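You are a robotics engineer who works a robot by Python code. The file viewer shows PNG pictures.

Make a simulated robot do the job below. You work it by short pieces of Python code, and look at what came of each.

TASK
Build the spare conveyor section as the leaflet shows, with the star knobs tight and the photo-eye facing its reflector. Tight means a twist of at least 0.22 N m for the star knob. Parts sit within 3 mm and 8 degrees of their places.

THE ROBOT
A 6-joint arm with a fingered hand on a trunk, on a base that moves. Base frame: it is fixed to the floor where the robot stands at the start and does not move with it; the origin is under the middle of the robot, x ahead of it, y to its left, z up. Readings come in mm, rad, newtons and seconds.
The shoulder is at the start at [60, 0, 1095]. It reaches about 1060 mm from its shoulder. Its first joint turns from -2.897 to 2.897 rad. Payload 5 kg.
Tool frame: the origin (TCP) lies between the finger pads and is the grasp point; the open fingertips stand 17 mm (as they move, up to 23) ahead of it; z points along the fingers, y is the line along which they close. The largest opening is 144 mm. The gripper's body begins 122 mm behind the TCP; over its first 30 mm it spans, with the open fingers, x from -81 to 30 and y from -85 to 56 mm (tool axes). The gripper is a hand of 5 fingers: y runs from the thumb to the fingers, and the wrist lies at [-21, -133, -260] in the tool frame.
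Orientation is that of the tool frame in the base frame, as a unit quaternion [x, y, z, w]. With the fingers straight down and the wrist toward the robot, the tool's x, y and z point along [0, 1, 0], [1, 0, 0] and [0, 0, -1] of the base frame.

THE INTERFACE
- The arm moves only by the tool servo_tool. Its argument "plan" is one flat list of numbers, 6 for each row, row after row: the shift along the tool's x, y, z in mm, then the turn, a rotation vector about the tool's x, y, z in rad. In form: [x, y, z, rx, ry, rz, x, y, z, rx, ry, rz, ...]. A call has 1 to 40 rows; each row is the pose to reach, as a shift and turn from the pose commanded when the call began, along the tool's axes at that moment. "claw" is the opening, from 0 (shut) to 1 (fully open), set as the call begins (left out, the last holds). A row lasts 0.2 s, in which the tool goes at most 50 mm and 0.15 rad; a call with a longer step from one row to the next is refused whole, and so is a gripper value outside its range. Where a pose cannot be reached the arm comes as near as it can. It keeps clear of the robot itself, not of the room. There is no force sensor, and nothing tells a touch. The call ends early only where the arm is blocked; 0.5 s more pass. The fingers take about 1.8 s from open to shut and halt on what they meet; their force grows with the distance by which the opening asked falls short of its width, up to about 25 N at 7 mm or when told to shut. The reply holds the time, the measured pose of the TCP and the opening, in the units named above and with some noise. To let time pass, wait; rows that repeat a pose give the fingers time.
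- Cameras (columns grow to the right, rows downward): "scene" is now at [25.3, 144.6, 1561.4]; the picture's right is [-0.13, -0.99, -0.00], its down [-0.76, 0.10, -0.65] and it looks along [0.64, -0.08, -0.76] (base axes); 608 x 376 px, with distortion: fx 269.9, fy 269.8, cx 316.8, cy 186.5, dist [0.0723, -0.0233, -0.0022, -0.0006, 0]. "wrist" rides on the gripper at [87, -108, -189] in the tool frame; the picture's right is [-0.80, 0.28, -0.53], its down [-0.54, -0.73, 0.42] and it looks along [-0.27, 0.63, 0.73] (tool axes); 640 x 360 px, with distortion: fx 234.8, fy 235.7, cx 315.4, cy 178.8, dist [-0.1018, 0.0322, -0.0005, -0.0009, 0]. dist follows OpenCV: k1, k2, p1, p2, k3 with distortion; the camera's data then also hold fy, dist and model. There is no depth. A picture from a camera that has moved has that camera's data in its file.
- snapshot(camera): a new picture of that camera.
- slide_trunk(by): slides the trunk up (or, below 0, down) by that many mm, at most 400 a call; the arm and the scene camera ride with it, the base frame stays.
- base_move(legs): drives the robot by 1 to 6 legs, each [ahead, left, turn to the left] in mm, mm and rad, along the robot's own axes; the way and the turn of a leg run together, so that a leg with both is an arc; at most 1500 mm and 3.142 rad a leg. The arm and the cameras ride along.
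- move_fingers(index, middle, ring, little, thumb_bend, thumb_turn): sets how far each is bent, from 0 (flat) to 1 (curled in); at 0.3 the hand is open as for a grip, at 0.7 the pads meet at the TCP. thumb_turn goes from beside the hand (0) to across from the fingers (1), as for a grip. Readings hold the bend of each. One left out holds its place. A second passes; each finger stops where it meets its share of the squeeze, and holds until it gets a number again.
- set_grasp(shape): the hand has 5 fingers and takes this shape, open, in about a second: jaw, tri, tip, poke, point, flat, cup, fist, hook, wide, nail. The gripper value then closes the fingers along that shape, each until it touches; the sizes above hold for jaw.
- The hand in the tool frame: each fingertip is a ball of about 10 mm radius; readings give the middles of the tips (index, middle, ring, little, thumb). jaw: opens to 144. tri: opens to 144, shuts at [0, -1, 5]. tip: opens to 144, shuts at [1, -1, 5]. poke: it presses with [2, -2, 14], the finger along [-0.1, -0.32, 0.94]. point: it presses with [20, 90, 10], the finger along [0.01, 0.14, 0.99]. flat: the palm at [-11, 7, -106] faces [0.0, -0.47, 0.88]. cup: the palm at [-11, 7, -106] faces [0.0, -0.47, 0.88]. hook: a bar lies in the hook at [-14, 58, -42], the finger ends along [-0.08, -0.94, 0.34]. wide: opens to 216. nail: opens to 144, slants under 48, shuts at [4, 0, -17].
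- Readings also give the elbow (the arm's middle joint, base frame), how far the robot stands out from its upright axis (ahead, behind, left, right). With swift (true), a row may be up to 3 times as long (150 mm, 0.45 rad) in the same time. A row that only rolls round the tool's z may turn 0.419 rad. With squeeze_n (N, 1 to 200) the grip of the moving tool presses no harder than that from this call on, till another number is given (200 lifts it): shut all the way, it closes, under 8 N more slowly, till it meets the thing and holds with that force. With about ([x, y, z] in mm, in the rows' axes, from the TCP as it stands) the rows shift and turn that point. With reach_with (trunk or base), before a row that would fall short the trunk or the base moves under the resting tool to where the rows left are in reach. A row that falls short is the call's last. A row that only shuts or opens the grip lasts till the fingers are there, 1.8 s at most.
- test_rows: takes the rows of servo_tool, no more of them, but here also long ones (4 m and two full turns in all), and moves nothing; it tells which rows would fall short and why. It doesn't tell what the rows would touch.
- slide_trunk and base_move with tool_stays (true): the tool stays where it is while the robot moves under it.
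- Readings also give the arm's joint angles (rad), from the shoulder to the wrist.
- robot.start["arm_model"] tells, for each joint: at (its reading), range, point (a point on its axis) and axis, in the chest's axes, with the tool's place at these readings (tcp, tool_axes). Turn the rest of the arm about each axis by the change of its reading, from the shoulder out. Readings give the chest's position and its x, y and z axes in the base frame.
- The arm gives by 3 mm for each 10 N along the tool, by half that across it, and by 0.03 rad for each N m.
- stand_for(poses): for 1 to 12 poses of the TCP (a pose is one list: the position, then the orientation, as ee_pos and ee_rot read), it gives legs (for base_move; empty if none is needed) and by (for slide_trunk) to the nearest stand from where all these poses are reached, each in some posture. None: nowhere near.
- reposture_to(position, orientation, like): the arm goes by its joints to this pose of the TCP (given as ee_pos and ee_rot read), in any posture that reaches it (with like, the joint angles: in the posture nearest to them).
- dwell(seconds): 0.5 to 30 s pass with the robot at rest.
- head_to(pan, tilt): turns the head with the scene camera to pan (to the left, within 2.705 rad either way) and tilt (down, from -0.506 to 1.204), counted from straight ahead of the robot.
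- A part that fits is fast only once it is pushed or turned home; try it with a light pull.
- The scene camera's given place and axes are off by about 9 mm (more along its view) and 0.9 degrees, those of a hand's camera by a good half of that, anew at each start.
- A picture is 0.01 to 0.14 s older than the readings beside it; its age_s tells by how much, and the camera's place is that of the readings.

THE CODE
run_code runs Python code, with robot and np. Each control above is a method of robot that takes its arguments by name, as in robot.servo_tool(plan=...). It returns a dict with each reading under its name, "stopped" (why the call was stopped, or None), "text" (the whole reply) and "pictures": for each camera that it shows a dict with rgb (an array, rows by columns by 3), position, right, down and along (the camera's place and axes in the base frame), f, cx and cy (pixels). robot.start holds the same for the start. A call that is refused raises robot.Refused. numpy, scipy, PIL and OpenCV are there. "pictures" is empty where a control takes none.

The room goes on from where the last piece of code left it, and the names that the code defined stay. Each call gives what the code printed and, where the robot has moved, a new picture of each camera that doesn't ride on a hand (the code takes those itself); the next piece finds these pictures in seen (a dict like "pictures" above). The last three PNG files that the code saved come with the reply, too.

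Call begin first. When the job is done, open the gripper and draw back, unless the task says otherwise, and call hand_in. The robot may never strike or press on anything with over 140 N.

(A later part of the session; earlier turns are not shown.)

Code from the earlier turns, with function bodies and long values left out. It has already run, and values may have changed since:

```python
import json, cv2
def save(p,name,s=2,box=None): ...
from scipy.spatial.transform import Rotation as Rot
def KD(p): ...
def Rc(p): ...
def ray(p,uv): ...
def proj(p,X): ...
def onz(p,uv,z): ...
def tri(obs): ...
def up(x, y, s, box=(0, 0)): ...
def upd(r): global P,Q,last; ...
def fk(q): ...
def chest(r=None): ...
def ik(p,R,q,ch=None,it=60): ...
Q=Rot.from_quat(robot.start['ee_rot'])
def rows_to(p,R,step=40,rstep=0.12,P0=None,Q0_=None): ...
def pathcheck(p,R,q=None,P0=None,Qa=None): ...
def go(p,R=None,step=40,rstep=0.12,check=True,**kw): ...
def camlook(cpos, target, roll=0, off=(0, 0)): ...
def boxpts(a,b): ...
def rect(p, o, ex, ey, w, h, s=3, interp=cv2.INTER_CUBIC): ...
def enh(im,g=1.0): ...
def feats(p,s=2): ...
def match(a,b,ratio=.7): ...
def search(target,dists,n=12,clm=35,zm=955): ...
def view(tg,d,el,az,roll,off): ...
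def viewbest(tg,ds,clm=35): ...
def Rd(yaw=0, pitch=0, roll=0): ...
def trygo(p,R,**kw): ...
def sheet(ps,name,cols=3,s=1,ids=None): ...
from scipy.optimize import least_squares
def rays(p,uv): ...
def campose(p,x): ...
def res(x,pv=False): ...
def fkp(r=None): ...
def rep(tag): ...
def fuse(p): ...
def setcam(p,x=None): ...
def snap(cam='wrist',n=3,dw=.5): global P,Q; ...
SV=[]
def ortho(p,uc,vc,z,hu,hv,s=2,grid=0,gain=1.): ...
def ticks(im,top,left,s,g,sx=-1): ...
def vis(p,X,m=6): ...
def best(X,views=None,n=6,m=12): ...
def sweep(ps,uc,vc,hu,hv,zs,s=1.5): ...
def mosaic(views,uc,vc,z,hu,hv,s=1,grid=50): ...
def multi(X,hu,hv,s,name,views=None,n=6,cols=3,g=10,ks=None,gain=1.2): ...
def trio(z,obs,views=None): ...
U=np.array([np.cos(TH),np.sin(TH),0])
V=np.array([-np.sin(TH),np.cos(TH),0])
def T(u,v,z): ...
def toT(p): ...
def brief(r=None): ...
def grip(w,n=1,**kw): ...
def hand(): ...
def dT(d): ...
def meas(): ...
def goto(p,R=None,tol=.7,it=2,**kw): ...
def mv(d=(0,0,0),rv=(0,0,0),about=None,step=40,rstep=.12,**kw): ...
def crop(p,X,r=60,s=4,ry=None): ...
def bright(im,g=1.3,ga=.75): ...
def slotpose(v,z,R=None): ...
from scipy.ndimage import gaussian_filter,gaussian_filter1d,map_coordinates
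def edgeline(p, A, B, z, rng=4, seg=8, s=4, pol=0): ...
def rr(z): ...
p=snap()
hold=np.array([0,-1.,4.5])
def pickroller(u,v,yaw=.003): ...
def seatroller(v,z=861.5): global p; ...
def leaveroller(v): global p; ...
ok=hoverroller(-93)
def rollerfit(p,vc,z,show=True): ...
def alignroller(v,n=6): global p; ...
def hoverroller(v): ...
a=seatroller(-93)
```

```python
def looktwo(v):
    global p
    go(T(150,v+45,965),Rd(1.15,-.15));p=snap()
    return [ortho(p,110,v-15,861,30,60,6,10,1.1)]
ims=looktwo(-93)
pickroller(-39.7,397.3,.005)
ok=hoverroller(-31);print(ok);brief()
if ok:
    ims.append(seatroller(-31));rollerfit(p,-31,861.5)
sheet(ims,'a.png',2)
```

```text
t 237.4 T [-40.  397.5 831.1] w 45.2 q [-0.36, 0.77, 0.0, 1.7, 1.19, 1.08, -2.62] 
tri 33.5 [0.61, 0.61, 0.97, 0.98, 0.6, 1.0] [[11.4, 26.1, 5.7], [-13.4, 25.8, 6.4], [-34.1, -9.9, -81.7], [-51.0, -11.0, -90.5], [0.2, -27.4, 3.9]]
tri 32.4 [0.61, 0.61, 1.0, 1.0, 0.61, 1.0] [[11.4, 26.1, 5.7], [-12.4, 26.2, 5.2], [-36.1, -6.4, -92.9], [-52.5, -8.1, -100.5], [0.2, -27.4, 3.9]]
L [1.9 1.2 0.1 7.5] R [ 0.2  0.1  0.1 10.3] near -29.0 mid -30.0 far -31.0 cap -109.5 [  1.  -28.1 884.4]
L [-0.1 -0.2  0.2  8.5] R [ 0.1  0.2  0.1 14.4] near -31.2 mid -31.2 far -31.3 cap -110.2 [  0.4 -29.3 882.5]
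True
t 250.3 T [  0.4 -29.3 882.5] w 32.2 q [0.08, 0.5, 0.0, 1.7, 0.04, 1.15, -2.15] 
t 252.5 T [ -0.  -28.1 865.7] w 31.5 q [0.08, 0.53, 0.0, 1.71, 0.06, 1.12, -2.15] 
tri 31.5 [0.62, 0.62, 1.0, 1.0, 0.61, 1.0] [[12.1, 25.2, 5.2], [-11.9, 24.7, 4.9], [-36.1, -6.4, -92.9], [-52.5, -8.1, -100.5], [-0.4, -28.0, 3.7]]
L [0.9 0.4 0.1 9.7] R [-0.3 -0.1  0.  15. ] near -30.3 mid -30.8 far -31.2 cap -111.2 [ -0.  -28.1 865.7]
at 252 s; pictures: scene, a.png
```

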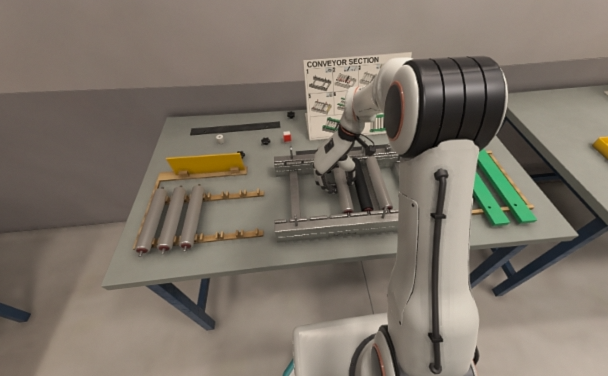

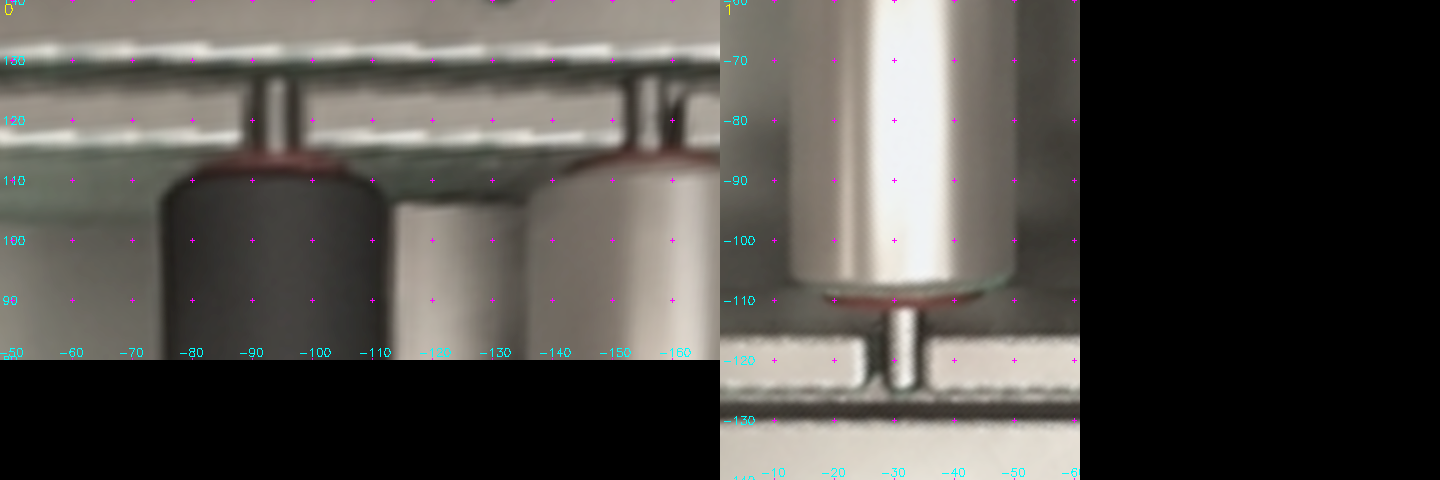

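```python
def leaveroller(v):
    grip(46);go(P-Q.apply([0,0,40]),step=10);mv((0,0,50))
    return looktwo(v)
ims=leaveroller(-31)
pickroller(-39.8,457.7,.006)
ok=hoverroller(31);print(ok)
if ok:
    ims.append(seatroller(31));m,sl,ue,wd=rollerfit(p,31,861.5)
    if abs(m-31)+abs(sl)*120<2: ims+=leaveroller(31)
sheet(ims,'a.png',3,.7)
```

```text
t 267.8 T [-39.5 458.3 830.5] w 47.1 q [-0.45, 0.82, 0.0, 1.6, 1.24, 1.01, -2.53] 
tri 35.8 [0.61, 0.61, 0.97, 0.98, 0.6, 1.0] [[11.9, 26.6, 4.8], [-12.3, 25.8, 5.6], [-35.6, -10.2, -81.6], [-50.7, -11.3, -91.3], [0.5, -27.2, 2.8]]
tri 34.1 [0.62, 0.62, 1.0, 1.0, 0.6, 1.0] [[11.7, 24.7, 5.2], [-12.8, 25.0, 5.2], [-34.9, -6.5, -93.4], [-53.2, -8.6, -99.9], [0.2, -28.0, 4.0]]
L [2.8 3.4 0.1 7.6] R [-0.9 -0.5  0.  15. ] near 33.1 mid 34.0 far 35.0 cap -112.1 [ -0.1  34.4 884.2]
L [2.9 2.6 0.2 7.2] R [-0.9 -0.6  0.  15. ] near 33.3 mid 33.1 far 33.0 cap -112.1 [  0.   33.5 883.3]
L [-0.4 -0.7  0.1  7.5] R [-0.9 -0.6  0.  15. ] near 30.0 mid 29.9 far 29.8 cap -110.9 [  1.2  30.2 882.4]
L [2.9 1.7 0.2 7.1] R [-0.9 -0.6  0.  15. ] near 33.5 mid 32.2 far 30.9 cap -111.4 [  1.   32.5 882.7]
L [1.1 0.4 0.2 8.2] R [-0.8 -0.6  0.  15. ] near 31.7 mid 31.0 far 30.2 cap -111.7 [  0.8  31.3 883.6]
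True
t 285.3 T [  0.8  31.5 864.5] w 33.3 q [-0.03, 0.53, 0.0, 1.71, 0.08, 1.08, -2.04] 
tri 33.3 [0.62, 0.62, 1.0, 1.0, 0.61, 1.0] [[11.7, 24.7, 5.2], [-13.4, 25.9, 4.5], [-34.9, -6.5, -93.4], [-53.2, -8.6, -99.9], [0.3, -27.5, 3.7]]
L [1.2 0.5 0.1 8.5] R [-0.7 -0.4  0.  15. ] near 31.8 mid 31.1 far 30.4 cap -111.8 [  0.8  31.5 864.5]
at 291 s; pictures: scene, a.png
```

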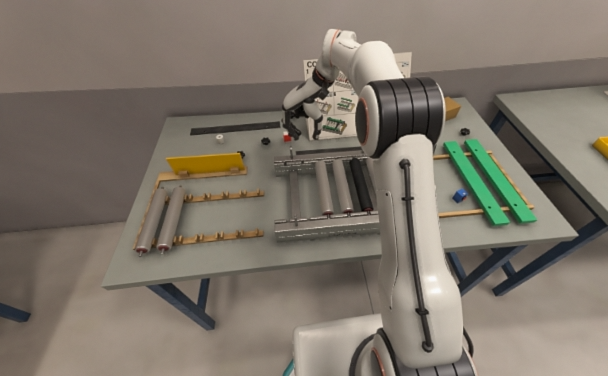

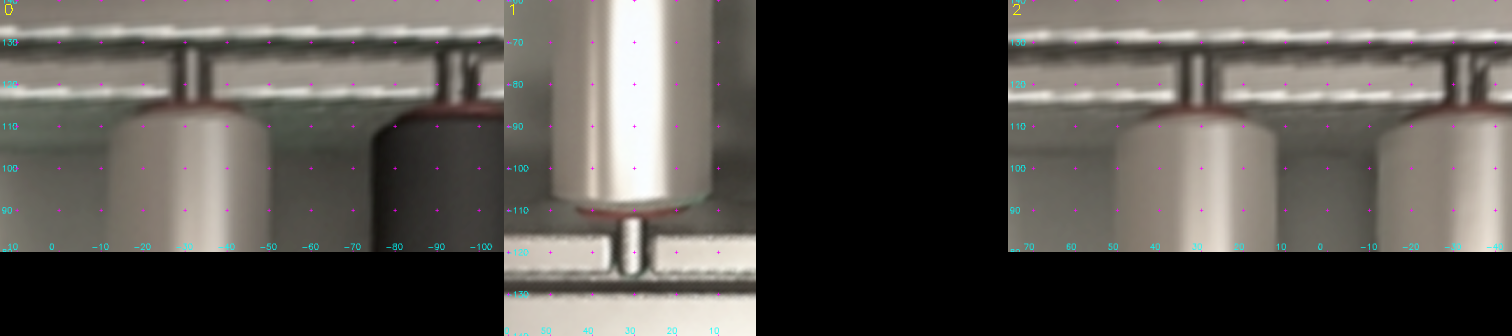

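```python
ims=[]
pickroller(-40,518.2,.006)
ok=hoverroller(93);print(ok)
if ok:
    ims.append(seatroller(93));m,sl,ue,wd=rollerfit(p,93,861.5)
    if abs(m-93)+abs(sl)*120<2: ims+=leaveroller(93)
else: ims.append(ortho(p,-60,93,880,80,45,5,10,1.1))
sheet(ims,'a.png',3,.7)
```

```text
t 300.3 T [-38.8 517.2 830.4] w 46.6 q [-0.54, 0.89, 0.0, 1.47, 1.26, 0.94, -2.43] 
tri 32.4 [0.61, 0.61, 0.98, 0.99, 0.61, 1.0] [[11.9, 25.8, 5.5], [-13.1, 26.0, 5.6], [-35.1, -9.1, -86.1], [-51.2, -10.4, -94.2], [-0.3, -27.1, 3.7]]
tri 31.9 [0.61, 0.61, 1.0, 1.0, 0.61, 1.0] [[11.9, 25.8, 5.5], [-12.1, 25.3, 5.2], [-35.7, -6.6, -93.6], [-52.7, -8.7, -100.0], [-0.3, -27.1, 3.7]]
L [ 3.6  4.   0.1 15. ] R [-0.4 -0.7  0.  15. ] near 96.2 mid 96.5 far 96.7 cap -112.5 [  0.3  96.2 883.9]
L [ 0.   1.4  0.1 15. ] R [-0.6 -0.6  0.  15. ] near 92.3 mid 93.9 far 95.5 cap -111.2 [  1.9  93.9 882.5]
L [ 0.6  1.   0.1 15. ] R [-0.7 -0.7  0.  15. ] near 93.1 mid 93.5 far 94.0 cap -111.2 [  1.9  93.5 882.3]
L [-0.   0.4  0.1 15. ] R [-0.7 -0.6  0.  15. ] near 92.4 mid 92.9 far 93.5 cap -110.6 [  2.5  92.9 882.1]
True
t 316.4 T [  2.3  92.7 865. ] w 31.4 q [-0.13, 0.55, 0.0, 1.68, 0.1, 1.04, -1.92] 
tri 31.4 [0.61, 0.61, 1.0, 1.0, 0.61, 1.0] [[13.7, 25.7, 6.3], [-11.7, 26.6, 5.5], [-35.7, -6.6, -93.6], [-52.7, -8.7, -100.0], [1.3, -26.6, 4.6]]
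L [ 0.1  0.3  0.  15. ] R [-0.3 -0.6  0.  15. ] near 92.8 mid 92.8 far 92.9 cap -111.3 [  2.3  92.7 865. ]
at 323 s; pictures: scene, a.png
```

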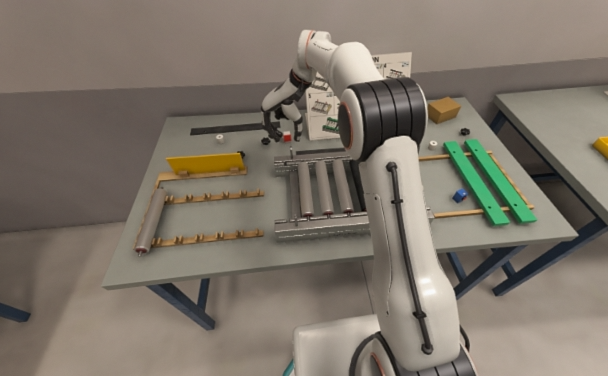

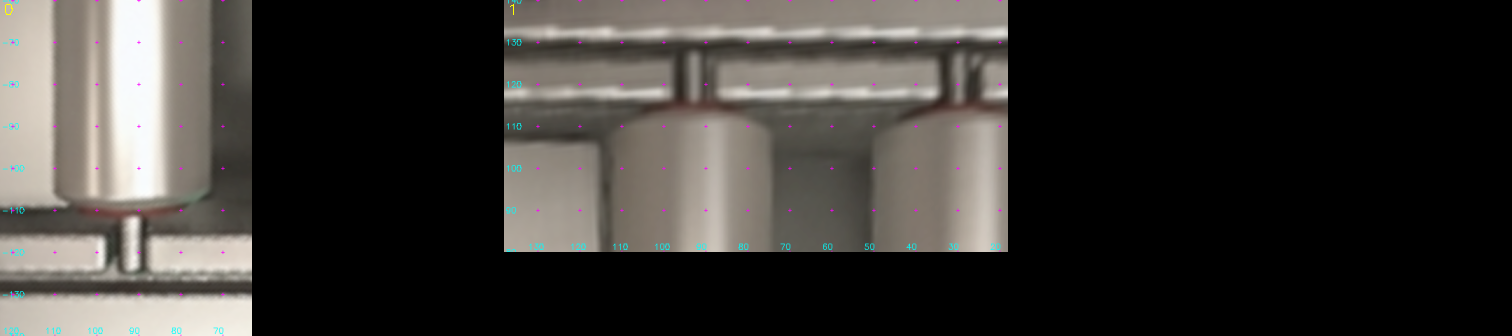

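```python
ims=[]
pickroller(-40.3,578.2,.006)
ok=hoverroller(155);print(ok)
if ok:
    ims.append(seatroller(155));m,sl,ue,wd=rollerfit(p,155,861.5)
    if abs(m-155)+abs(sl)*120<2: ims+=leaveroller(155)
else: ims.append(ortho(p,-60,155,880,80,45,5,10,1.1))
sheet(ims,'a.png',3,.7)
```

```text
t 332.1 T [-40.7 576.8 831.2] w 46.5 q [-0.62, 0.96, 0.0, 1.32, 1.25, 0.88, -2.29] 
tri 34.3 [0.61, 0.61, 0.97, 0.98, 0.6, 1.0] [[11.7, 25.7, 4.6], [-12.1, 25.8, 5.3], [-36.4, -10.0, -81.0], [-51.9, -10.5, -90.7], [0.3, -27.4, 4.2]]
tri 33.3 [0.61, 0.61, 1.0, 1.0, 0.61, 1.0] [[13.2, 26.0, 4.4], [-12.0, 26.2, 4.8], [-36.2, -6.3, -93.1], [-52.5, -7.9, -99.5], [0.3, -27.4, 4.2]]
L [2.3 2.4 0.2 4. ] R [ 0.   0.1  0.1 14.8] near 157.2 mid 157.3 far 157.5 cap -111.4 [  0.1 159.  884.3]
L [-1.3 -0.9  0.1  4.1] R [ 0.2  0.2  0.1 15. ] near 153.6 mid 154.1 far 154.5 cap -111.5 [ -0.  155.7 885.2]
L [1.  1.4 0.2 4. ] R [ 0.1  0.1  0.1 13.9] near 155.8 mid 156.3 far 156.7 cap -110.9 [  0.6 157.9 884.1]
L [ 0.1 -0.5  0.2  3.8] R [ 0.1  0.1  0.1 15. ] near 155.1 mid 154.4 far 153.6 cap -111.1 [  0.5 156.  884. ]
L [0.1 0.3 0.2 4. ] R [-0.   0.1  0.1 12.5] near 154.9 mid 155.3 far 155.6 cap -110.2 [  1.4 156.8 884.1]
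True
t 350.1 T [  1.  157.2 865.6] w 31.8 q [-0.24, 0.58, 0.0, 1.63, 0.09, 1.04, -1.8] 
tri 31.8 [0.61, 0.61, 1.0, 1.0, 0.61, 1.0] [[11.1, 27.0, 5.3], [-12.0, 26.2, 4.8], [-36.2, -6.3, -93.1], [-52.5, -7.9, -99.5], [0.3, -27.4, 4.2]]
L [1.7 0.8 0.1 8. ] R [-2.3 -2.1  0.1 15. ] near 156.7 mid 155.6 far 154.6 cap -110.4 [  1.  157.2 865.6]
at 356 s; pictures: scene, a.png
```

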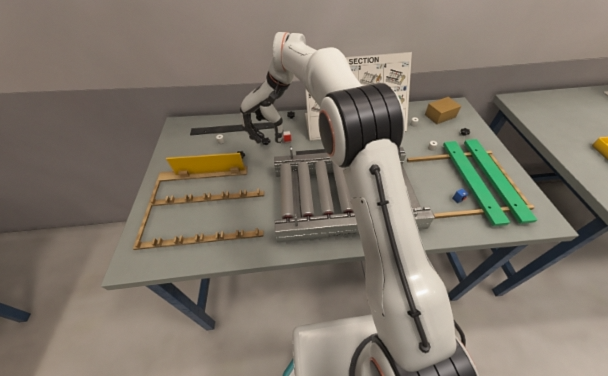

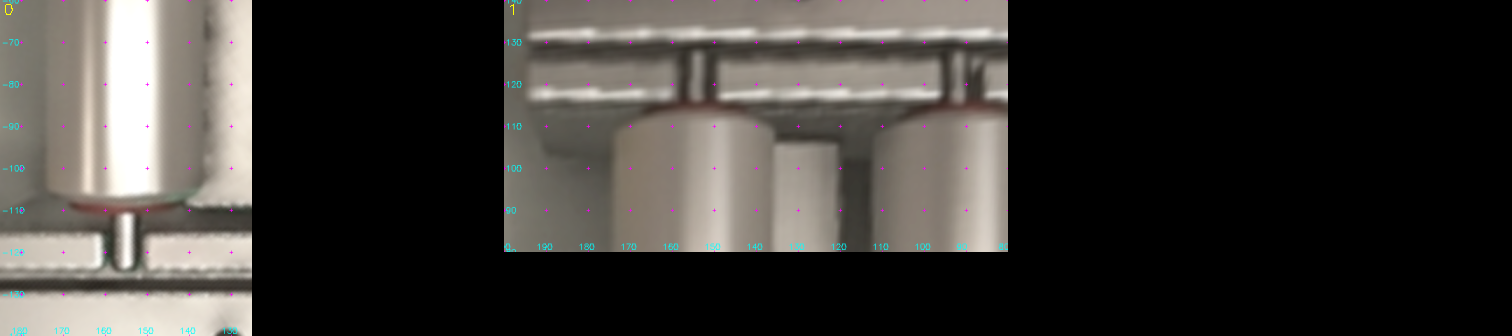

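```python
upd(robot.set_grasp(shape='fist'))
n0=len(SV)
for (u,v,z,y,pi,ro) in [(230,300,990,.5,-.1,0),(260,330,990,.1,0,0),(200,400,990,.1,-.1,0),(160,480,990,.3,-.1,0)]:
    if trygo(T(u,v,z),Rd(y,pi,ro)): SV.append(snap())
print(n0,len(SV),[toT(p['position']) for p in SV[n0:]])
multi((170,430,885),35,160,4.5,'a.png',cols=1,g=20,gain=1.1,ks=[n0,n0+1,n0+2,n0+3])
```

```text
no path [160. 480. 990.] [-0.6  1.3  0.   0.  -0.6  1.5 -0.1] 0.0246 0.27
35 38 [array([ 117. ,  333.8, 1185.2]), array([ 143.7,  402.3, 1174.2]), array([ 103.6,  473.9, 1185.1])]
Traceback (most recent call last):
  File "code48", line 7, in <module>
    multi((170,430,885),35,160,4.5,'a.png',cols=1,g=20,gain=1.1,ks=[n0,n0+1,n0+2,n0+3])
    ~~~~~^^^^^^^^^^^^^^^^^^^^^^^^^^^^^^^^^^^^^^^^^^^^^^^^^^^^^^^^^^^^^^^^^^^^^^^^^^^^^^
  File "code26", line 8, in multi
    sheet([ortho(views[k],*X,hu,hv,s,g,gain) for k in ks],name,cols,ids=ks)
                 ~~~~~^^^
IndexError: list index out of range
at 364 s; pictures: scene
```

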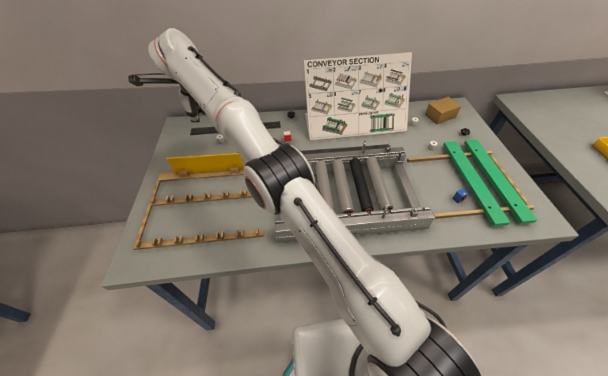

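```python
print(sweep([SV[k] for k in (35,36,23,1,2)],172,302,8,8,np.arange(860,910,1.)))
multi((170,430,885),35,160,4.5,'a.png',cols=1,g=20,gain=1.1,ks=[35,36,37,23])
```

```text
(np.float64(878.0), 0.51)
at 364 s; pictures: a.png
```

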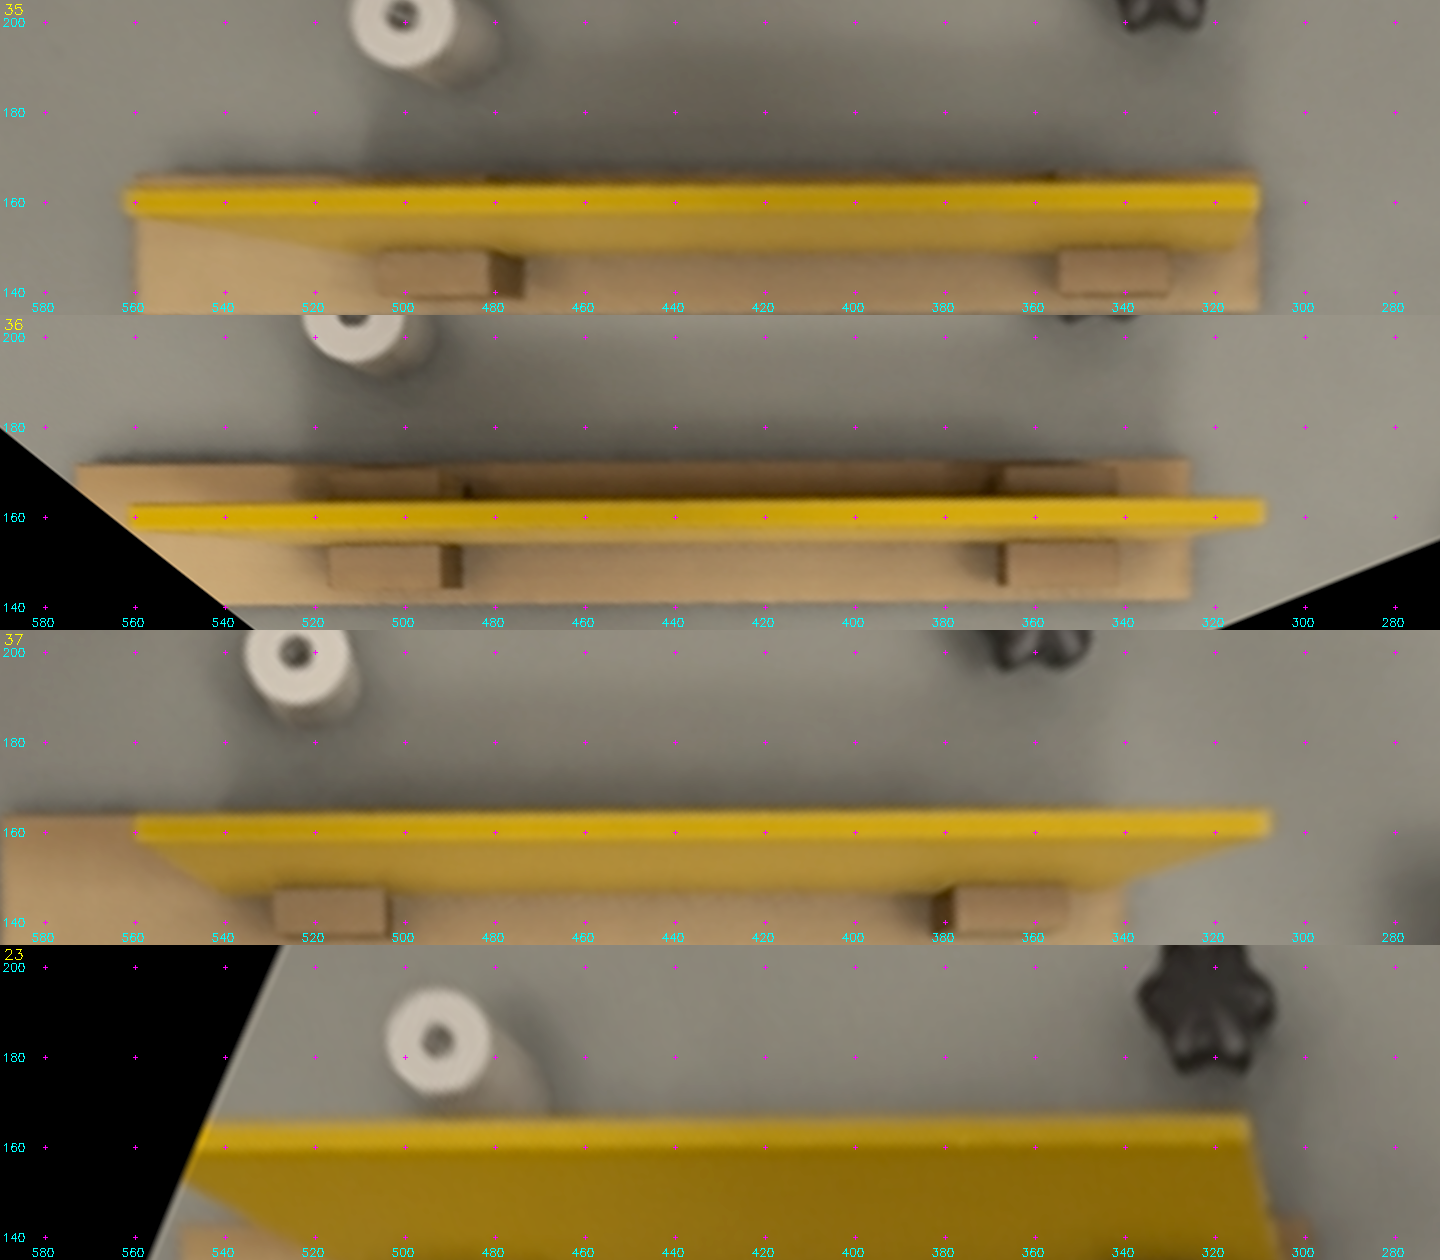

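```python
print(trio(885,[(35,161.2,310.3),(36,161.3,309),(37,162,307.8),(23,164.2,312.6)]))
print(trio(885,[(35,160.2,562.5),(36,160,561.5),(37,160.8,560)]))
print('foot',trio(885,[(35,149.5,315.5),(37,147.5,340)]))
print('spacer',trio(885,[(35,201.5,500.4),(37,200,524.3),(23,183.5,492.7)]))
ims=[]
for k in (27,28,29,7,6,5): ims.append(ortho(SV[k],118,-262,868,25,25,7,10,1.1))
for k in (33,32,34,31,5,30): ims.append(ortho(SV[k],-118,-262,868,25,25,7,10,1.1))
sheet(ims,'a.png',6,.85,ids=[27,28,29,7,6,5,33,32,34,31,5,30])
print([toT(SV[k]['position']) for k in (27,28,29,7,6,5,33,32,34,31,5,30)])
```

```text
(array([160.6, 311.3, 891.8]), [0.6, 0.3, 0.2, 0.4])
(array([159.6, 558.5, 890.4]), [0.2, 0.1, 0.1])
foot (array([156.6, 311.7, 821.5]), [0.2, 0.2])
spacer (array([218.7, 534.3, 825.2]), [0.7, 0.5, 0.6])
[array([ 115.5, -196.2, 1195.8]), array([ 176.7, -222.9, 1196.5]), array([ 147.3, -355.8, 1175.9]), array([  25.7, -285. , 1213.7]), array([  39.7, -211.9, 1197. ]), array([  -6.3, -300.7, 1218.6]), array([ -96.7, -242.4, 1203.2]), array([ -71.4, -360.5, 1159.3]), array([-123.4,  -80.8, 1204.6]), array([ -96. , -419.6, 1183.2]), array([  -6.3, -300.7, 1218.6]), array([  -9.5, -439.2, 1182. ])]
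at 364 s; pictures: a.png
```

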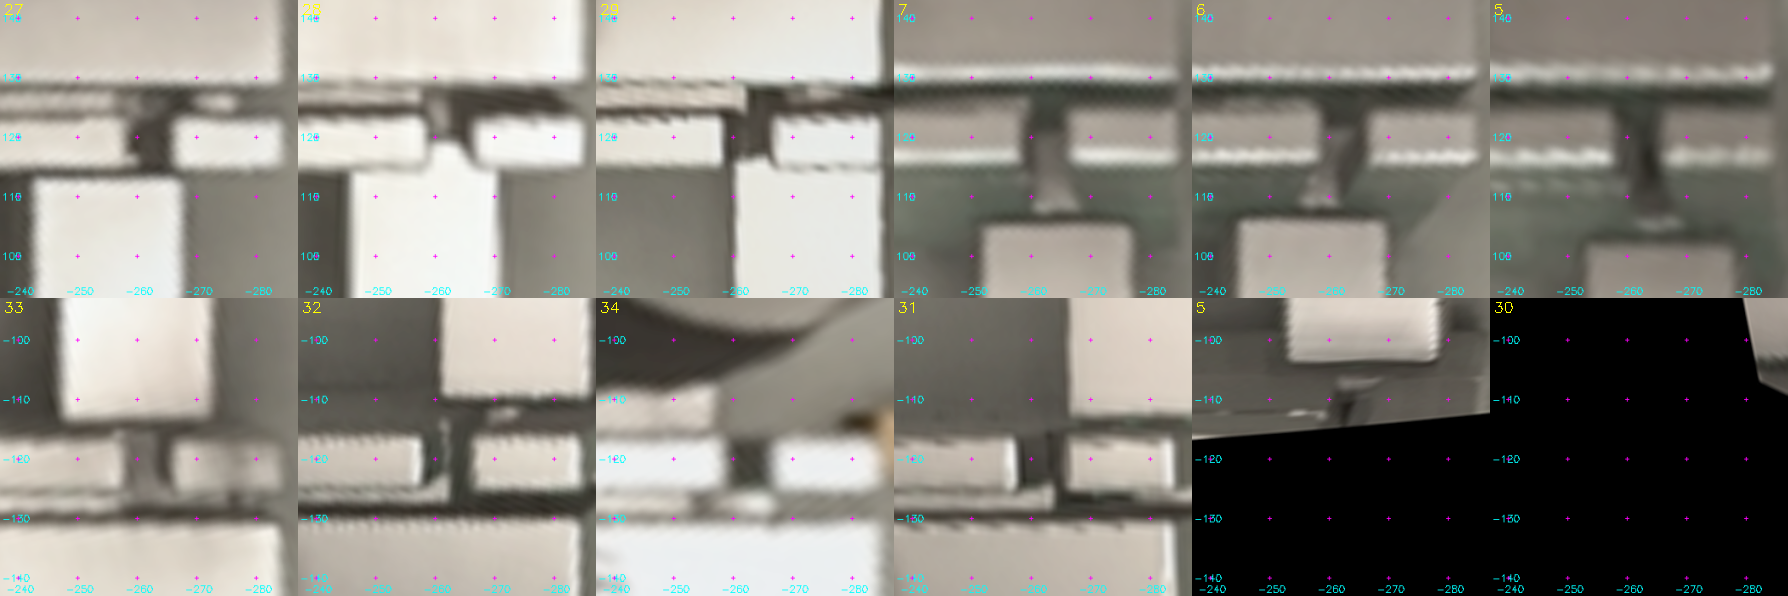

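```python
RPl=Rd(.004)
print(pathcheck(T(160,435,878),RPl))
q=pathcheck(T(160,435,1000),RPl)[0]
for y in (np.pi/2,-np.pi/2):
    q1,e,j=pathcheck(T(0,-262,1030),Rd(y),q,T(160,435,1000),RPl);print(q1.round(2).tolist(),e,j,pathcheck(T(0,-262,905),Rd(y),q1,T(0,-262,1030),Rd(y)))
upd(robot.set_grasp(shape='tri'));grip(34)
goto(T(160.4,435,915),RPl);brief();hand()
p=snap();save(bright(crop(p,T(160,435,880),130,4,90)[0]),'a.png',1)
```

```text
(array([-0.6,  1. ,  0. ,  0.9, -0.8,  0.9,  0.8]), 0.0001, 0.23)
[0.61, 0.69, 0.0, 1.1, -0.19, 2.12, -2.9] 0.0002 0.24 (array([ 0.6,  0.8,  0. ,  1.2, -0. ,  1.8, -2.9]), 0.0, 0.07)
[0.22, 0.27, 0.0, 1.72, -1.09, 1.32, 1.33] 0.0001 0.15 (array([ 0.2,  0.4,  0. ,  1.8, -1.1,  1.1,  1.6]), 0.0, 0.06)
t 371.7 T [159.8 435.3 915.6] w 32.2 q [-0.64, 0.98, 0.0, 0.89, -0.79, 0.96, 0.7] 
tri 32.2 [0.61, 0.6, 0.95, 0.96, 0.61, 1.0] [[11.8, 25.9, 5.4], [-12.1, 26.5, 5.9], [-34.5, -9.6, -77.9], [-52.0, -12.4, -87.7], [-0.3, -27.6, 4.3]]
at 372 s; pictures: scene, a.png
```

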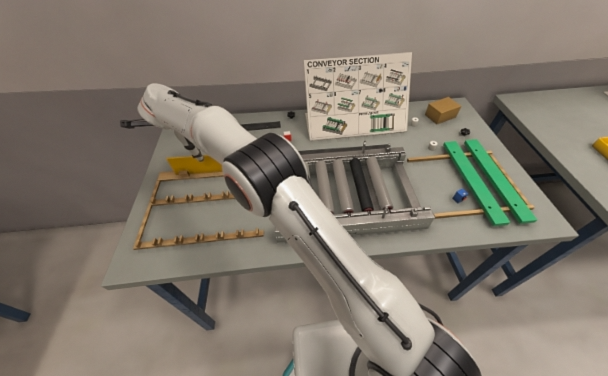

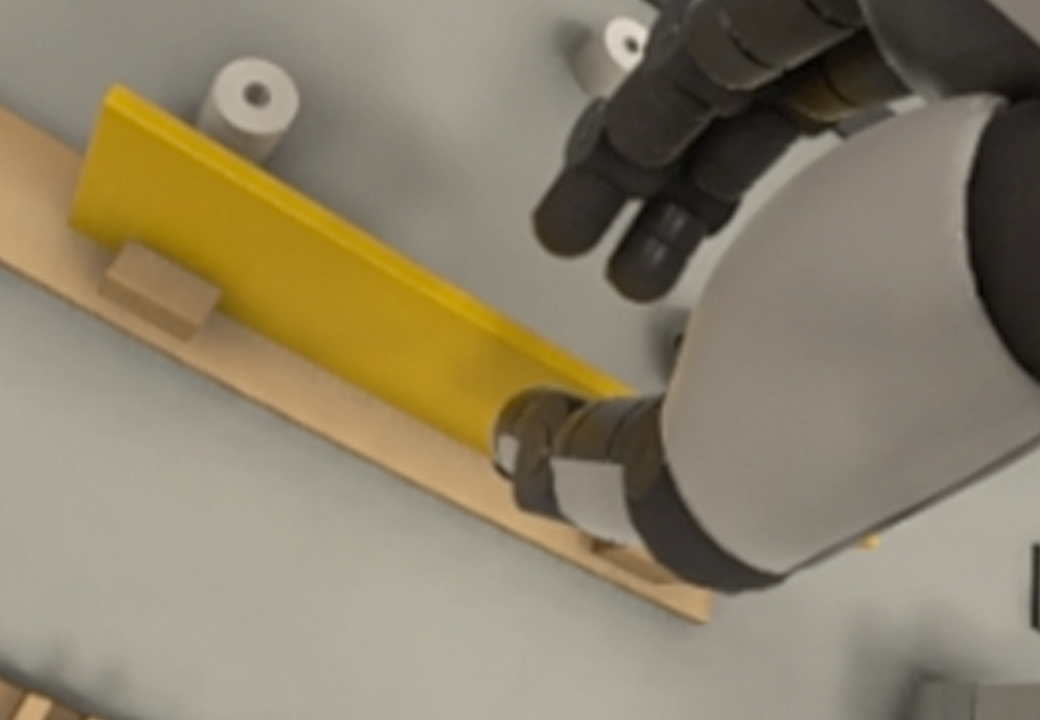

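```python
def uncrop(M,x,y): return ((x-M[0,2])/M[0,0],(y-M[1,2])/M[1,1])
def onplane(p,uv,X0,n):
    o,d=ray(p,uv);return o+d*((np.array(X0)-o)@n)/(d@n)
im,M=crop(p,T(160,435,880),130,4,90)
for xy in [(68,218),(106,99)]:
    print(toT(onplane(p,uncrop(M,*xy),T(156.6,0,0),U)),toT(onplane(p,uncrop(M,*xy),T(0,558.5,0),V)))
goto(T(160.8,435,876),RPl,step=15);pre=snap();brief()
grip(0);pg=snap();brief();hand()
mv((0,0,40),step=8);p=snap();brief();hand()
sheet([bright(crop(x,x['P']+x['Q'].apply([50,0,30]),100,3,70)[0]) for x in (pre,pg,p)],'a.png',3)
```

```text
[156.6 556.9 816. ] [161.1 558.5 803.4]
[156.6 556.1 893.7] [163.4 558.5 880. ]
t 376.2 T [161.2 435.3 875.4] w 32.2 q [-0.64, 1.02, 0.0, 0.91, -0.81, 0.89, 0.78] 
t 378.2 T [161.  435.4 874.9] w 0.0 q [-0.64, 1.02, 0.0, 0.91, -0.82, 0.89, 0.78] 
tri 0.0 [0.7, 0.7, 0.99, 1.0, 0.7, 1.0] [[11.4, 9.6, 6.5], [-12.6, 9.9, 6.6], [-34.7, -9.4, -86.8], [-51.4, -10.0, -95.2], [0.6, -11.6, 4.8]]
t 380.4 T [160.  435.5 917.3] w 0.0 q [-0.64, 0.97, 0.0, 0.9, -0.79, 0.95, 0.71] 
tri 0.0 [0.7, 0.7, 1.0, 1.0, 0.7, 1.0] [[11.4, 9.6, 6.5], [-11.1, 9.4, 6.2], [-36.0, -5.9, -92.6], [-53.5, -8.0, -100.8], [1.5, -12.1, 4.1]]
at 380 s; pictures: scene, a.png
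```

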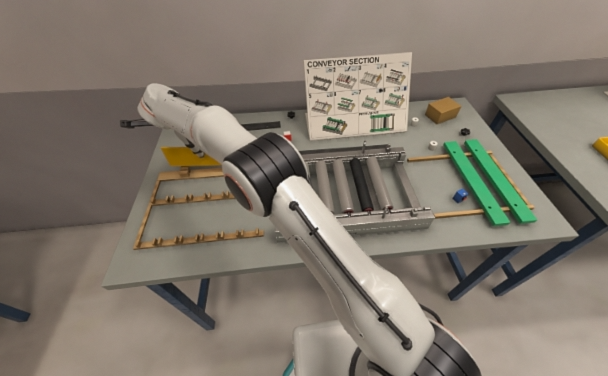

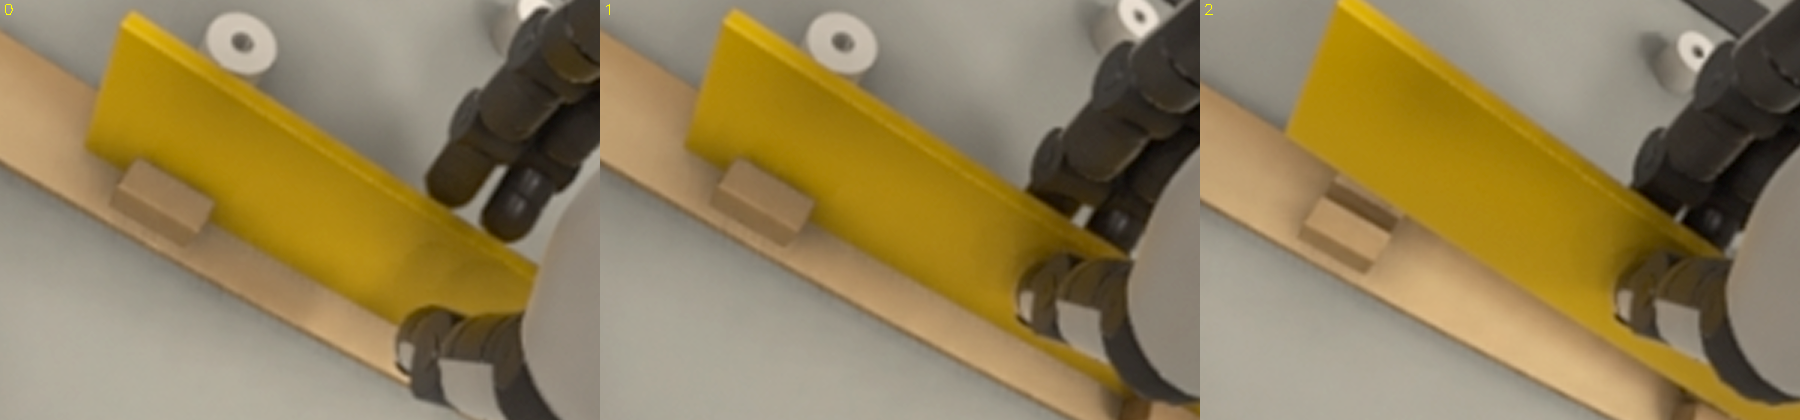

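```python
def edgefit_img(p,A,B,rng=3,pol=0,chan=None,n=None,trim=.06):
    # A,B 3D points; returns list of subpixel image points on the strongest edge near the projected segment, with weights
    im=p['rgb'].astype(np.float32)
    if chan is not None: im=(im@np.array(chan,np.float32))[...,None]
    a,b=proj(p,[A,B]);n=n or max(4,int(np.linalg.norm(a-b)/3))
    ts=np.linspace(trim,1-trim,n);X=np.array(A)+ts[:,None]*(np.array(B)-np.array(A))
    uv=proj(p,X);tg=proj(p,X+(np.array(B)-np.array(A))*.001)-uv;tg/=np.linalg.norm(tg,axis=1)[:,None];nr=np.c_[-tg[:,1],tg[:,0]]
    ss=np.arange(-rng-2,rng+2.01,.25)
    pr=0
    for o in (-1,0,1):
        pts=uv[:,None]+tg[:,None]*o+nr[:,None]*ss[None,:,None]
        pr=pr+np.stack([map_coordinates(im[...,c],[pts[...,1],pts[...,0]],order=1,mode='nearest') for c in range(im.shape[2])],-1)/3
    d=gaussian_filter1d(pr,2.4,axis=1,order=1)*4
    g=np.linalg.norm(d,axis=2) if pol==0 else np.maximum(0,pol*d.mean(2))
    out=[]
    for j in range(n):
        m=8+int(g[j,8:-8].argmax());y0,y1,y2=g[j,m-1:m+2];den=y0-2*y1+y2
        if y1<y0 or y1<y2 or den>=0: continue
        s=ss[m]+.25*.5*(y0-y2)/den
        x,y=uv[j]+nr[j]*s
        if 2<x<637 and 2<y<357: out.append((x,y,y1,s))
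    return np.array(out).reshape(-1,4)
def lineres(p,pts,A,B):
    d=rays(p,pts[:,:2])@Rc(p).T;d/=np.linalg.norm(d,axis=1)[:,None]
    n=np.cross(A-p['position'],B-p['position']);n/=np.linalg.norm(n)
    return d@n*250
def draw(p,segs,X,r=60,s=4,ry=None,g=1.2,col=(255,0,0)):
    im,M=crop(p,X,r,s,ry);im=np.ascontiguousarray(bright(im,g))
    for A,B in segs:
        uv=proj(p,np.array(A)+np.linspace(0,1,max(2,int(np.linalg.norm(np.array(A)-B)/6)))[:,None]*(np.array(B)-np.array(A)))@M[:,:2].T+M[:,2]
        for x,y in uv: cv2.circle(im,(int(round(x)),int(round(y))),1,col,-1)
    return im
YEL=[.5,.5,-1]
# bottom edge of near face, from three viewpoints
obs=[]
for pp,v0,v1 in [(SV[35],385,485),(SV[37],385,485),(SV[23],385,485),(pre,455,490),(SV[1],385,485),(SV[2],385,485)]:
    e=edgefit_img(pp,T(157,v0,810),T(157,v1,810),3,0,YEL);obs.append((pp,e));print(len(e),e[:,3].mean().round(2),e[:,3].std().round(2))
f=lambda x:np.concatenate([lineres(pp,e,T(x[0]+.4,385,x[1]),T(x[0],485,x[1])) for pp,e in obs])
s=least_squares(f,[157,810],loss='soft_l1');print(s.x,s.fun.std())
obs=[]
for pp,v0,v1 in [(SV[35],385,485),(SV[37],385,485),(SV[23],385,485),(pre,470,540),(SV[36],385,485),(SV[2],385,485)]:
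    e=edgefit_img(pp,T(163,v0,891),T(163,v1,891),2,0,YEL);obs.append((pp,e));print(len(e),e[:,3].mean().round(2),e[:,3].std().round(2))
s=least_squares(f,[163,891],loss='soft_l1');print(s.x,s.fun.std())
```

```text
22 0.18 0.12
22 0.6 0.12
20 0.18 0.12
10 0.03 0.07
25 0.33 0.11
16 0.5 0.11
[157.4 809.4] 0.16375459110958693
27 -0.04 0.12
27 0.21 0.11
24 -0.11 0.09
28 -0.19 0.13
36 0.4 0.22
18 0.32 0.1
[163.1 890.7] 0.1412922325675336
at 380 s; pictures: none, as the robot has not moved
```

```python
def fitpose(p,edges,t0,R0,sig,rngs=(5,2,1.5),chan=None,x0=None,verbose=True,world=False):
    # edges in object frame; object pose (t0,R0) in the tool frame (or world); sig prior sigmas (3 mm, 3 rad) in object axes
    x=np.zeros(6) if x0 is None else np.array(x0,float)
    def pose(x): return t0+R0.apply(x[:3]),R0*Rot.from_rotvec(x[3:])
    def W(x,A):
        t,R=pose(x);X=t+R.apply(A);return X if world else p['P']+p['Q'].apply(X)
    for rg in rngs:
        obs=[edgefit_img(p,W(x,e[0]),W(x,e[1]),rg,e[2] if len(e)>2 else 0,chan) for e in edges]
        f=lambda x:np.concatenate([lineres(p,o,W(x,e[0]),W(x,e[1]))/.3*np.minimum(1,o[:,2]/6)*min(1,np.sqrt(6/max(1,len(o)))) for o,e in zip(obs,edges) if len(o)]+[x/np.array(sig)])
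        s=least_squares(f,x,loss='soft_l1',x_scale=[1,1,1,.01,.01,.01]);x=s.x
    if verbose: print('fit',x[:3],x[3:]*1e3,'rms',[round(float(np.std(lineres(p,o,W(x,e[0]),W(x,e[1])))),2) if len(o) else None for o,e in zip(obs,edges)],'bias',[round(float(np.median(lineres(p,o,W(x,e[0]),W(x,e[1])))),2) if len(o) else None for o,e in zip(obs,edges)])
    return x,(lambda A:W(x,np.array(A,float)))
PE=[([120,-3,81.3],[25,-3,81.3]),([120,3,0],[35,3,0]),([123.5,-3,3],[123.5,-3,78])]
t0=np.array([-.4,-.9,-15.8]);I=Rot.identity()
x,Wf=fitpose(pg,[([120,-3,81.3],[105,-3,81.3]),([60,-3,81.3],[25,-3,81.3])]+PE[1:],t0,I,[1,1,1,.03,.02,.03],chan=YEL)
x,Wf=fitpose(p,PE,t0,I,[1,1,1,.03,.02,.03],(7,3,1.5),chan=YEL)
mv((0,0,110),step=25)
RS=Rd(-np.pi/2)
go(T(100,100,1030),Rd(-.7),step=25,rstep=.07)
go(T(0,-262,1030),RS,step=25,rstep=.07)
goto(T(0,-262,955),RS,step=20);p=snap();brief()
x,Wf=fitpose(p,PE,t0,I,[1,1,1,.03,.02,.03],(7,3,1.5),chan=YEL,x0=x)
print(toT(Wf([[123.5,0,81.3],[-123.5,0,81.3],[0,0,0]])))
save(draw(p,[(Wf(e[0]),Wf(e[1])) for e in PE],Wf([20,0,50]),150,4,100),'a.png',1)
```

```text
fit [-1.6  0.5 -0.1] [ 8.5  2.6 -4.6] rms [0.07, 0.08, 0.09, 0.06] bias [0.06, -0.0, -0.01, -0.02]
fit [-1.6  0.6 -0.2] [39.8 24.  38.3] rms [0.09, 0.06, 0.06] bias [0.03, -0.02, -0.02]
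t 393.6 T [  -1.8 -262.9  954.1] w 0.0 q [0.21, 0.36, 0.0, 1.81, -1.1, 1.18, 1.51] 
fit [-1.6 -0.6  0.6] [14.3 -4.9 98.6] rms [0.07, 0.06, 0.51] bias [-0.0, 0.0, -0.12]
[[ 118.6 -272.4  887.1]
 [-127.1 -247.6  889. ]
 [  -3.7 -261.4  969.3]]
at 394 s; pictures: scene, a.png
```

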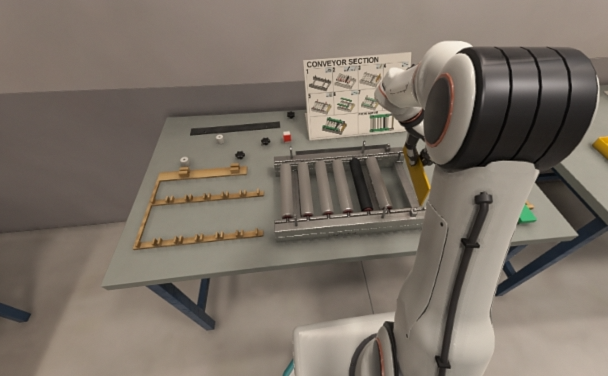

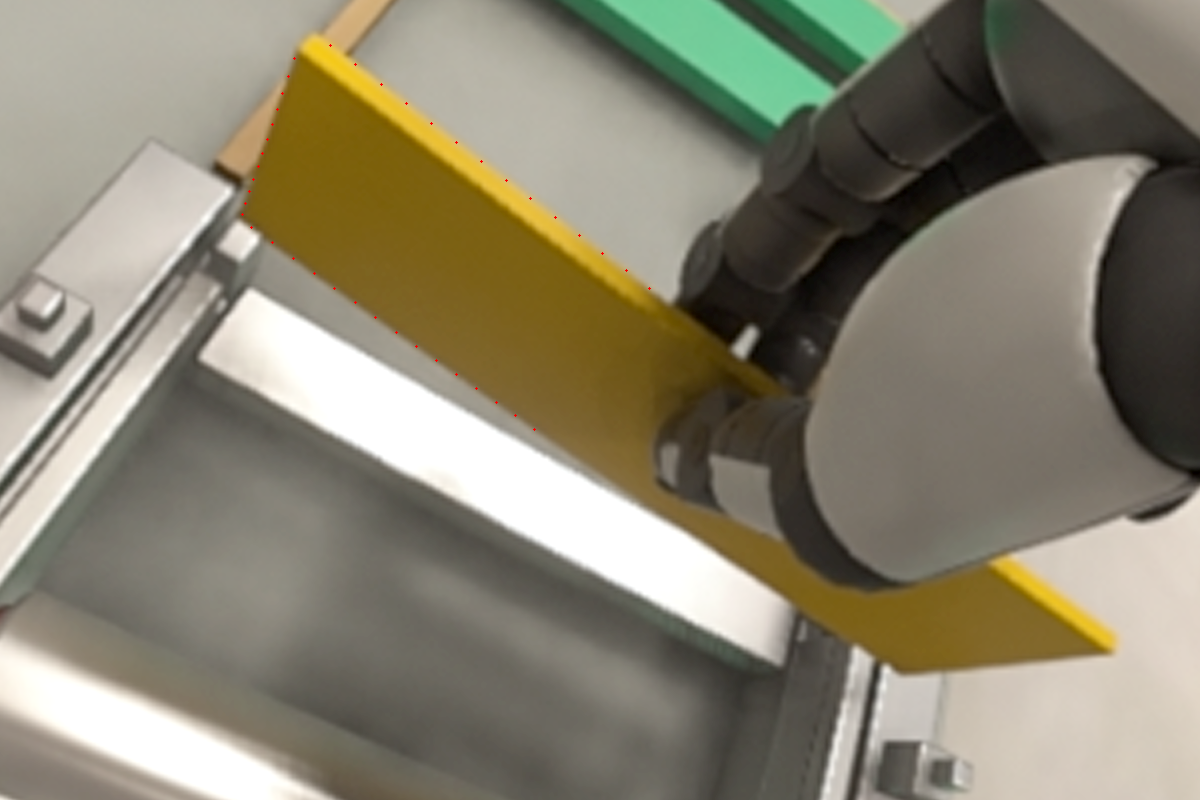

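```python
PE2=PE+[([-120,-3,81.3],[-100,-3,81.3]),([-123.5,-3,5],[-123.5,-3,76]),([-120,3,0],[-95,3,0]),([15,-3,81.3],[-5,-3,81.3])]
def platefit():
    global x,Wf,p
    p=snap()
    x,Wf=fitpose(p,PE2,t0,I,[3,2,2,.1,.1,.2],(6,3,1.5),chan=YEL,x0=x)
    o=toT(Wf([[123.5,0,81.3],[-123.5,0,81.3],[0,0,0]]));print(o.ravel());return o
platefit();hand()
upd(robot.dwell(seconds=3));platefit();hand()
save(draw(p,[(Wf(e[0]),Wf(e[1])) for e in PE2],Wf([20,0,50]),150,4,100),'a.png',1)
```

```text
fit [-2.2  0.9  3. ] [18.8  8.  90.5] rms [0.08, 0.05, 0.6, 0.21, 0.11, 0.01, 0.11] bias [-0.05, -0.04, -0.13, 0.17, 0.01, -0.03, 0.38]
[ 119.4 -272.6  886.4 -126.6 -249.8  885.1   -4.2 -262.9  967. ]
tri 0.0 [0.7, 0.71, 1.0, 1.0, 0.7, 1.0] [[11.7, 10.6, 5.6], [-13.4, 6.7, 4.9], [-36.0, -5.9, -92.6], [-53.5, -8.0, -100.8], [-1.4, -12.9, 4.6]]
fit [-2.3  0.9  3. ] [18.3  9.2 89.8] rms [0.08, 0.05, 0.61, 0.19, 0.12, 0.02, 0.15] bias [-0.06, -0.04, -0.24, 0.17, 0.0, -0.02, 0.41]
[ 119.3 -272.5  886.5 -126.6 -249.9  884.9   -4.3 -262.8  967. ]
tri 0.0 [0.7, 0.71, 1.0, 1.0, 0.7, 1.0] [[11.7, 10.6, 5.6], [-13.4, 6.7, 4.9], [-36.0, -5.9, -92.6], [-53.5, -8.0, -100.8], [-1.4, -12.9, 4.6]]
at 398 s; pictures: scene, a.png
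```

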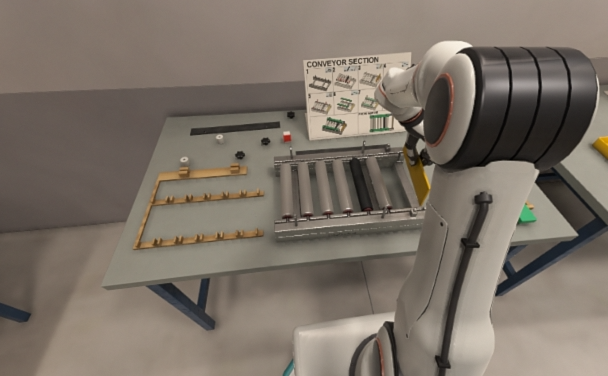

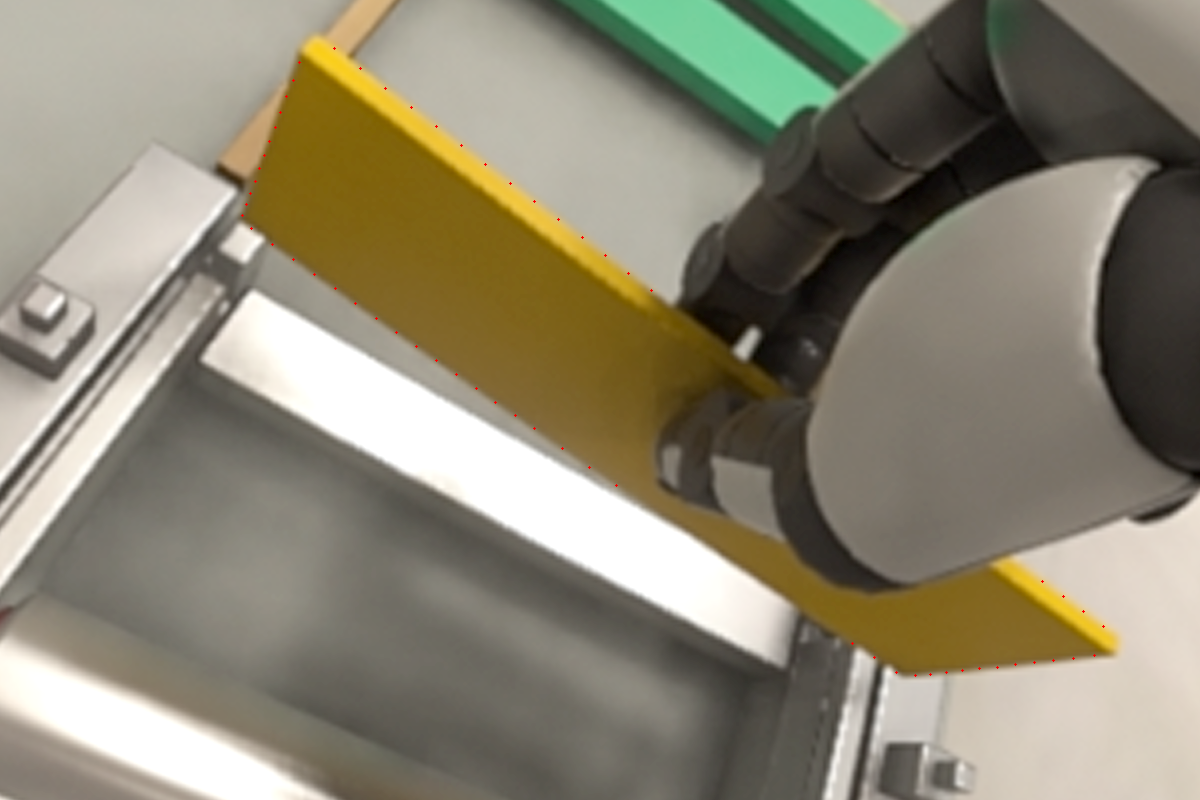

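```python
def plateservo(zb,n=5,tol=.5):
    for i in range(n):
        o=platefit()
        A,B,C=o;mid=(A+B)/2
        yaw=np.arctan2(A[1]-B[1],A[0]-B[0]);tilt=(A[2]-B[2])/247;lean=(C[1]-mid[1])/81
        if max(abs(A[1]+262),abs(B[1]+262))<tol and abs(mid[0])<1.2 and abs(mid[2]-zb)<2: return True
        g=1 if i==0 else .7
        mv(np.array([-mid[0],-262-mid[1],zb-mid[2]])*g,np.array([lean*(abs(lean)>.01),tilt*(abs(tilt)>.01),-yaw])*g,about=T(*mid),rstep=.015,step=6)
    return False
print(plateservo(876,7));hand()
save(draw(p,[(Wf(e[0]),Wf(e[1])) for e in PE2],Wf([20,0,50]),150,4,100),'a.png',1)
```

```text
fit [-2.2  0.8  2.9] [18.   8.9 89.9] rms [0.09, 0.05, 0.56, 0.22, 0.13, 0.01, 0.23] bias [-0.04, -0.03, -0.19, 0.18, -0.0, -0.01, 0.39]
[ 119.4 -272.5  886.5 -126.5 -249.9  885.    -4.2 -262.8  967. ]
fit [-2.   1.1  3.3] [24.2  7.7 88.6] rms [0.19, 0.05, 0.27, 0.08, 0.22, 0.01, 0.04] bias [0.08, -0.05, -0.02, 0.06, 0.06, -0.01, 0.13]
[ 124.3 -259.6  877.  -122.7 -260.1  874.6    0.  -260.8  957.1]
fit [-1.9  1.1  3.2] [23.6  7.3 89. ] rms [0.15, 0.05, 0.29, 0.04, 0.22, 0.02, 0.05] bias [-0.06, -0.04, 0.1, 0.08, 0.07, -0.0, 0.18]
[ 123.7 -261.8  876.1 -123.3 -262.1  874.4   -0.4 -262.   956.6]
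True
tri 0.0 [0.7, 0.71, 1.0, 1.0, 0.7, 1.0] [[11.7, 10.6, 5.6], [-13.4, 6.7, 4.9], [-36.0, -5.9, -92.6], [-53.5, -8.0, -100.8], [-1.4, -12.9, 4.6]]
at 401 s; pictures: scene, a.png
```

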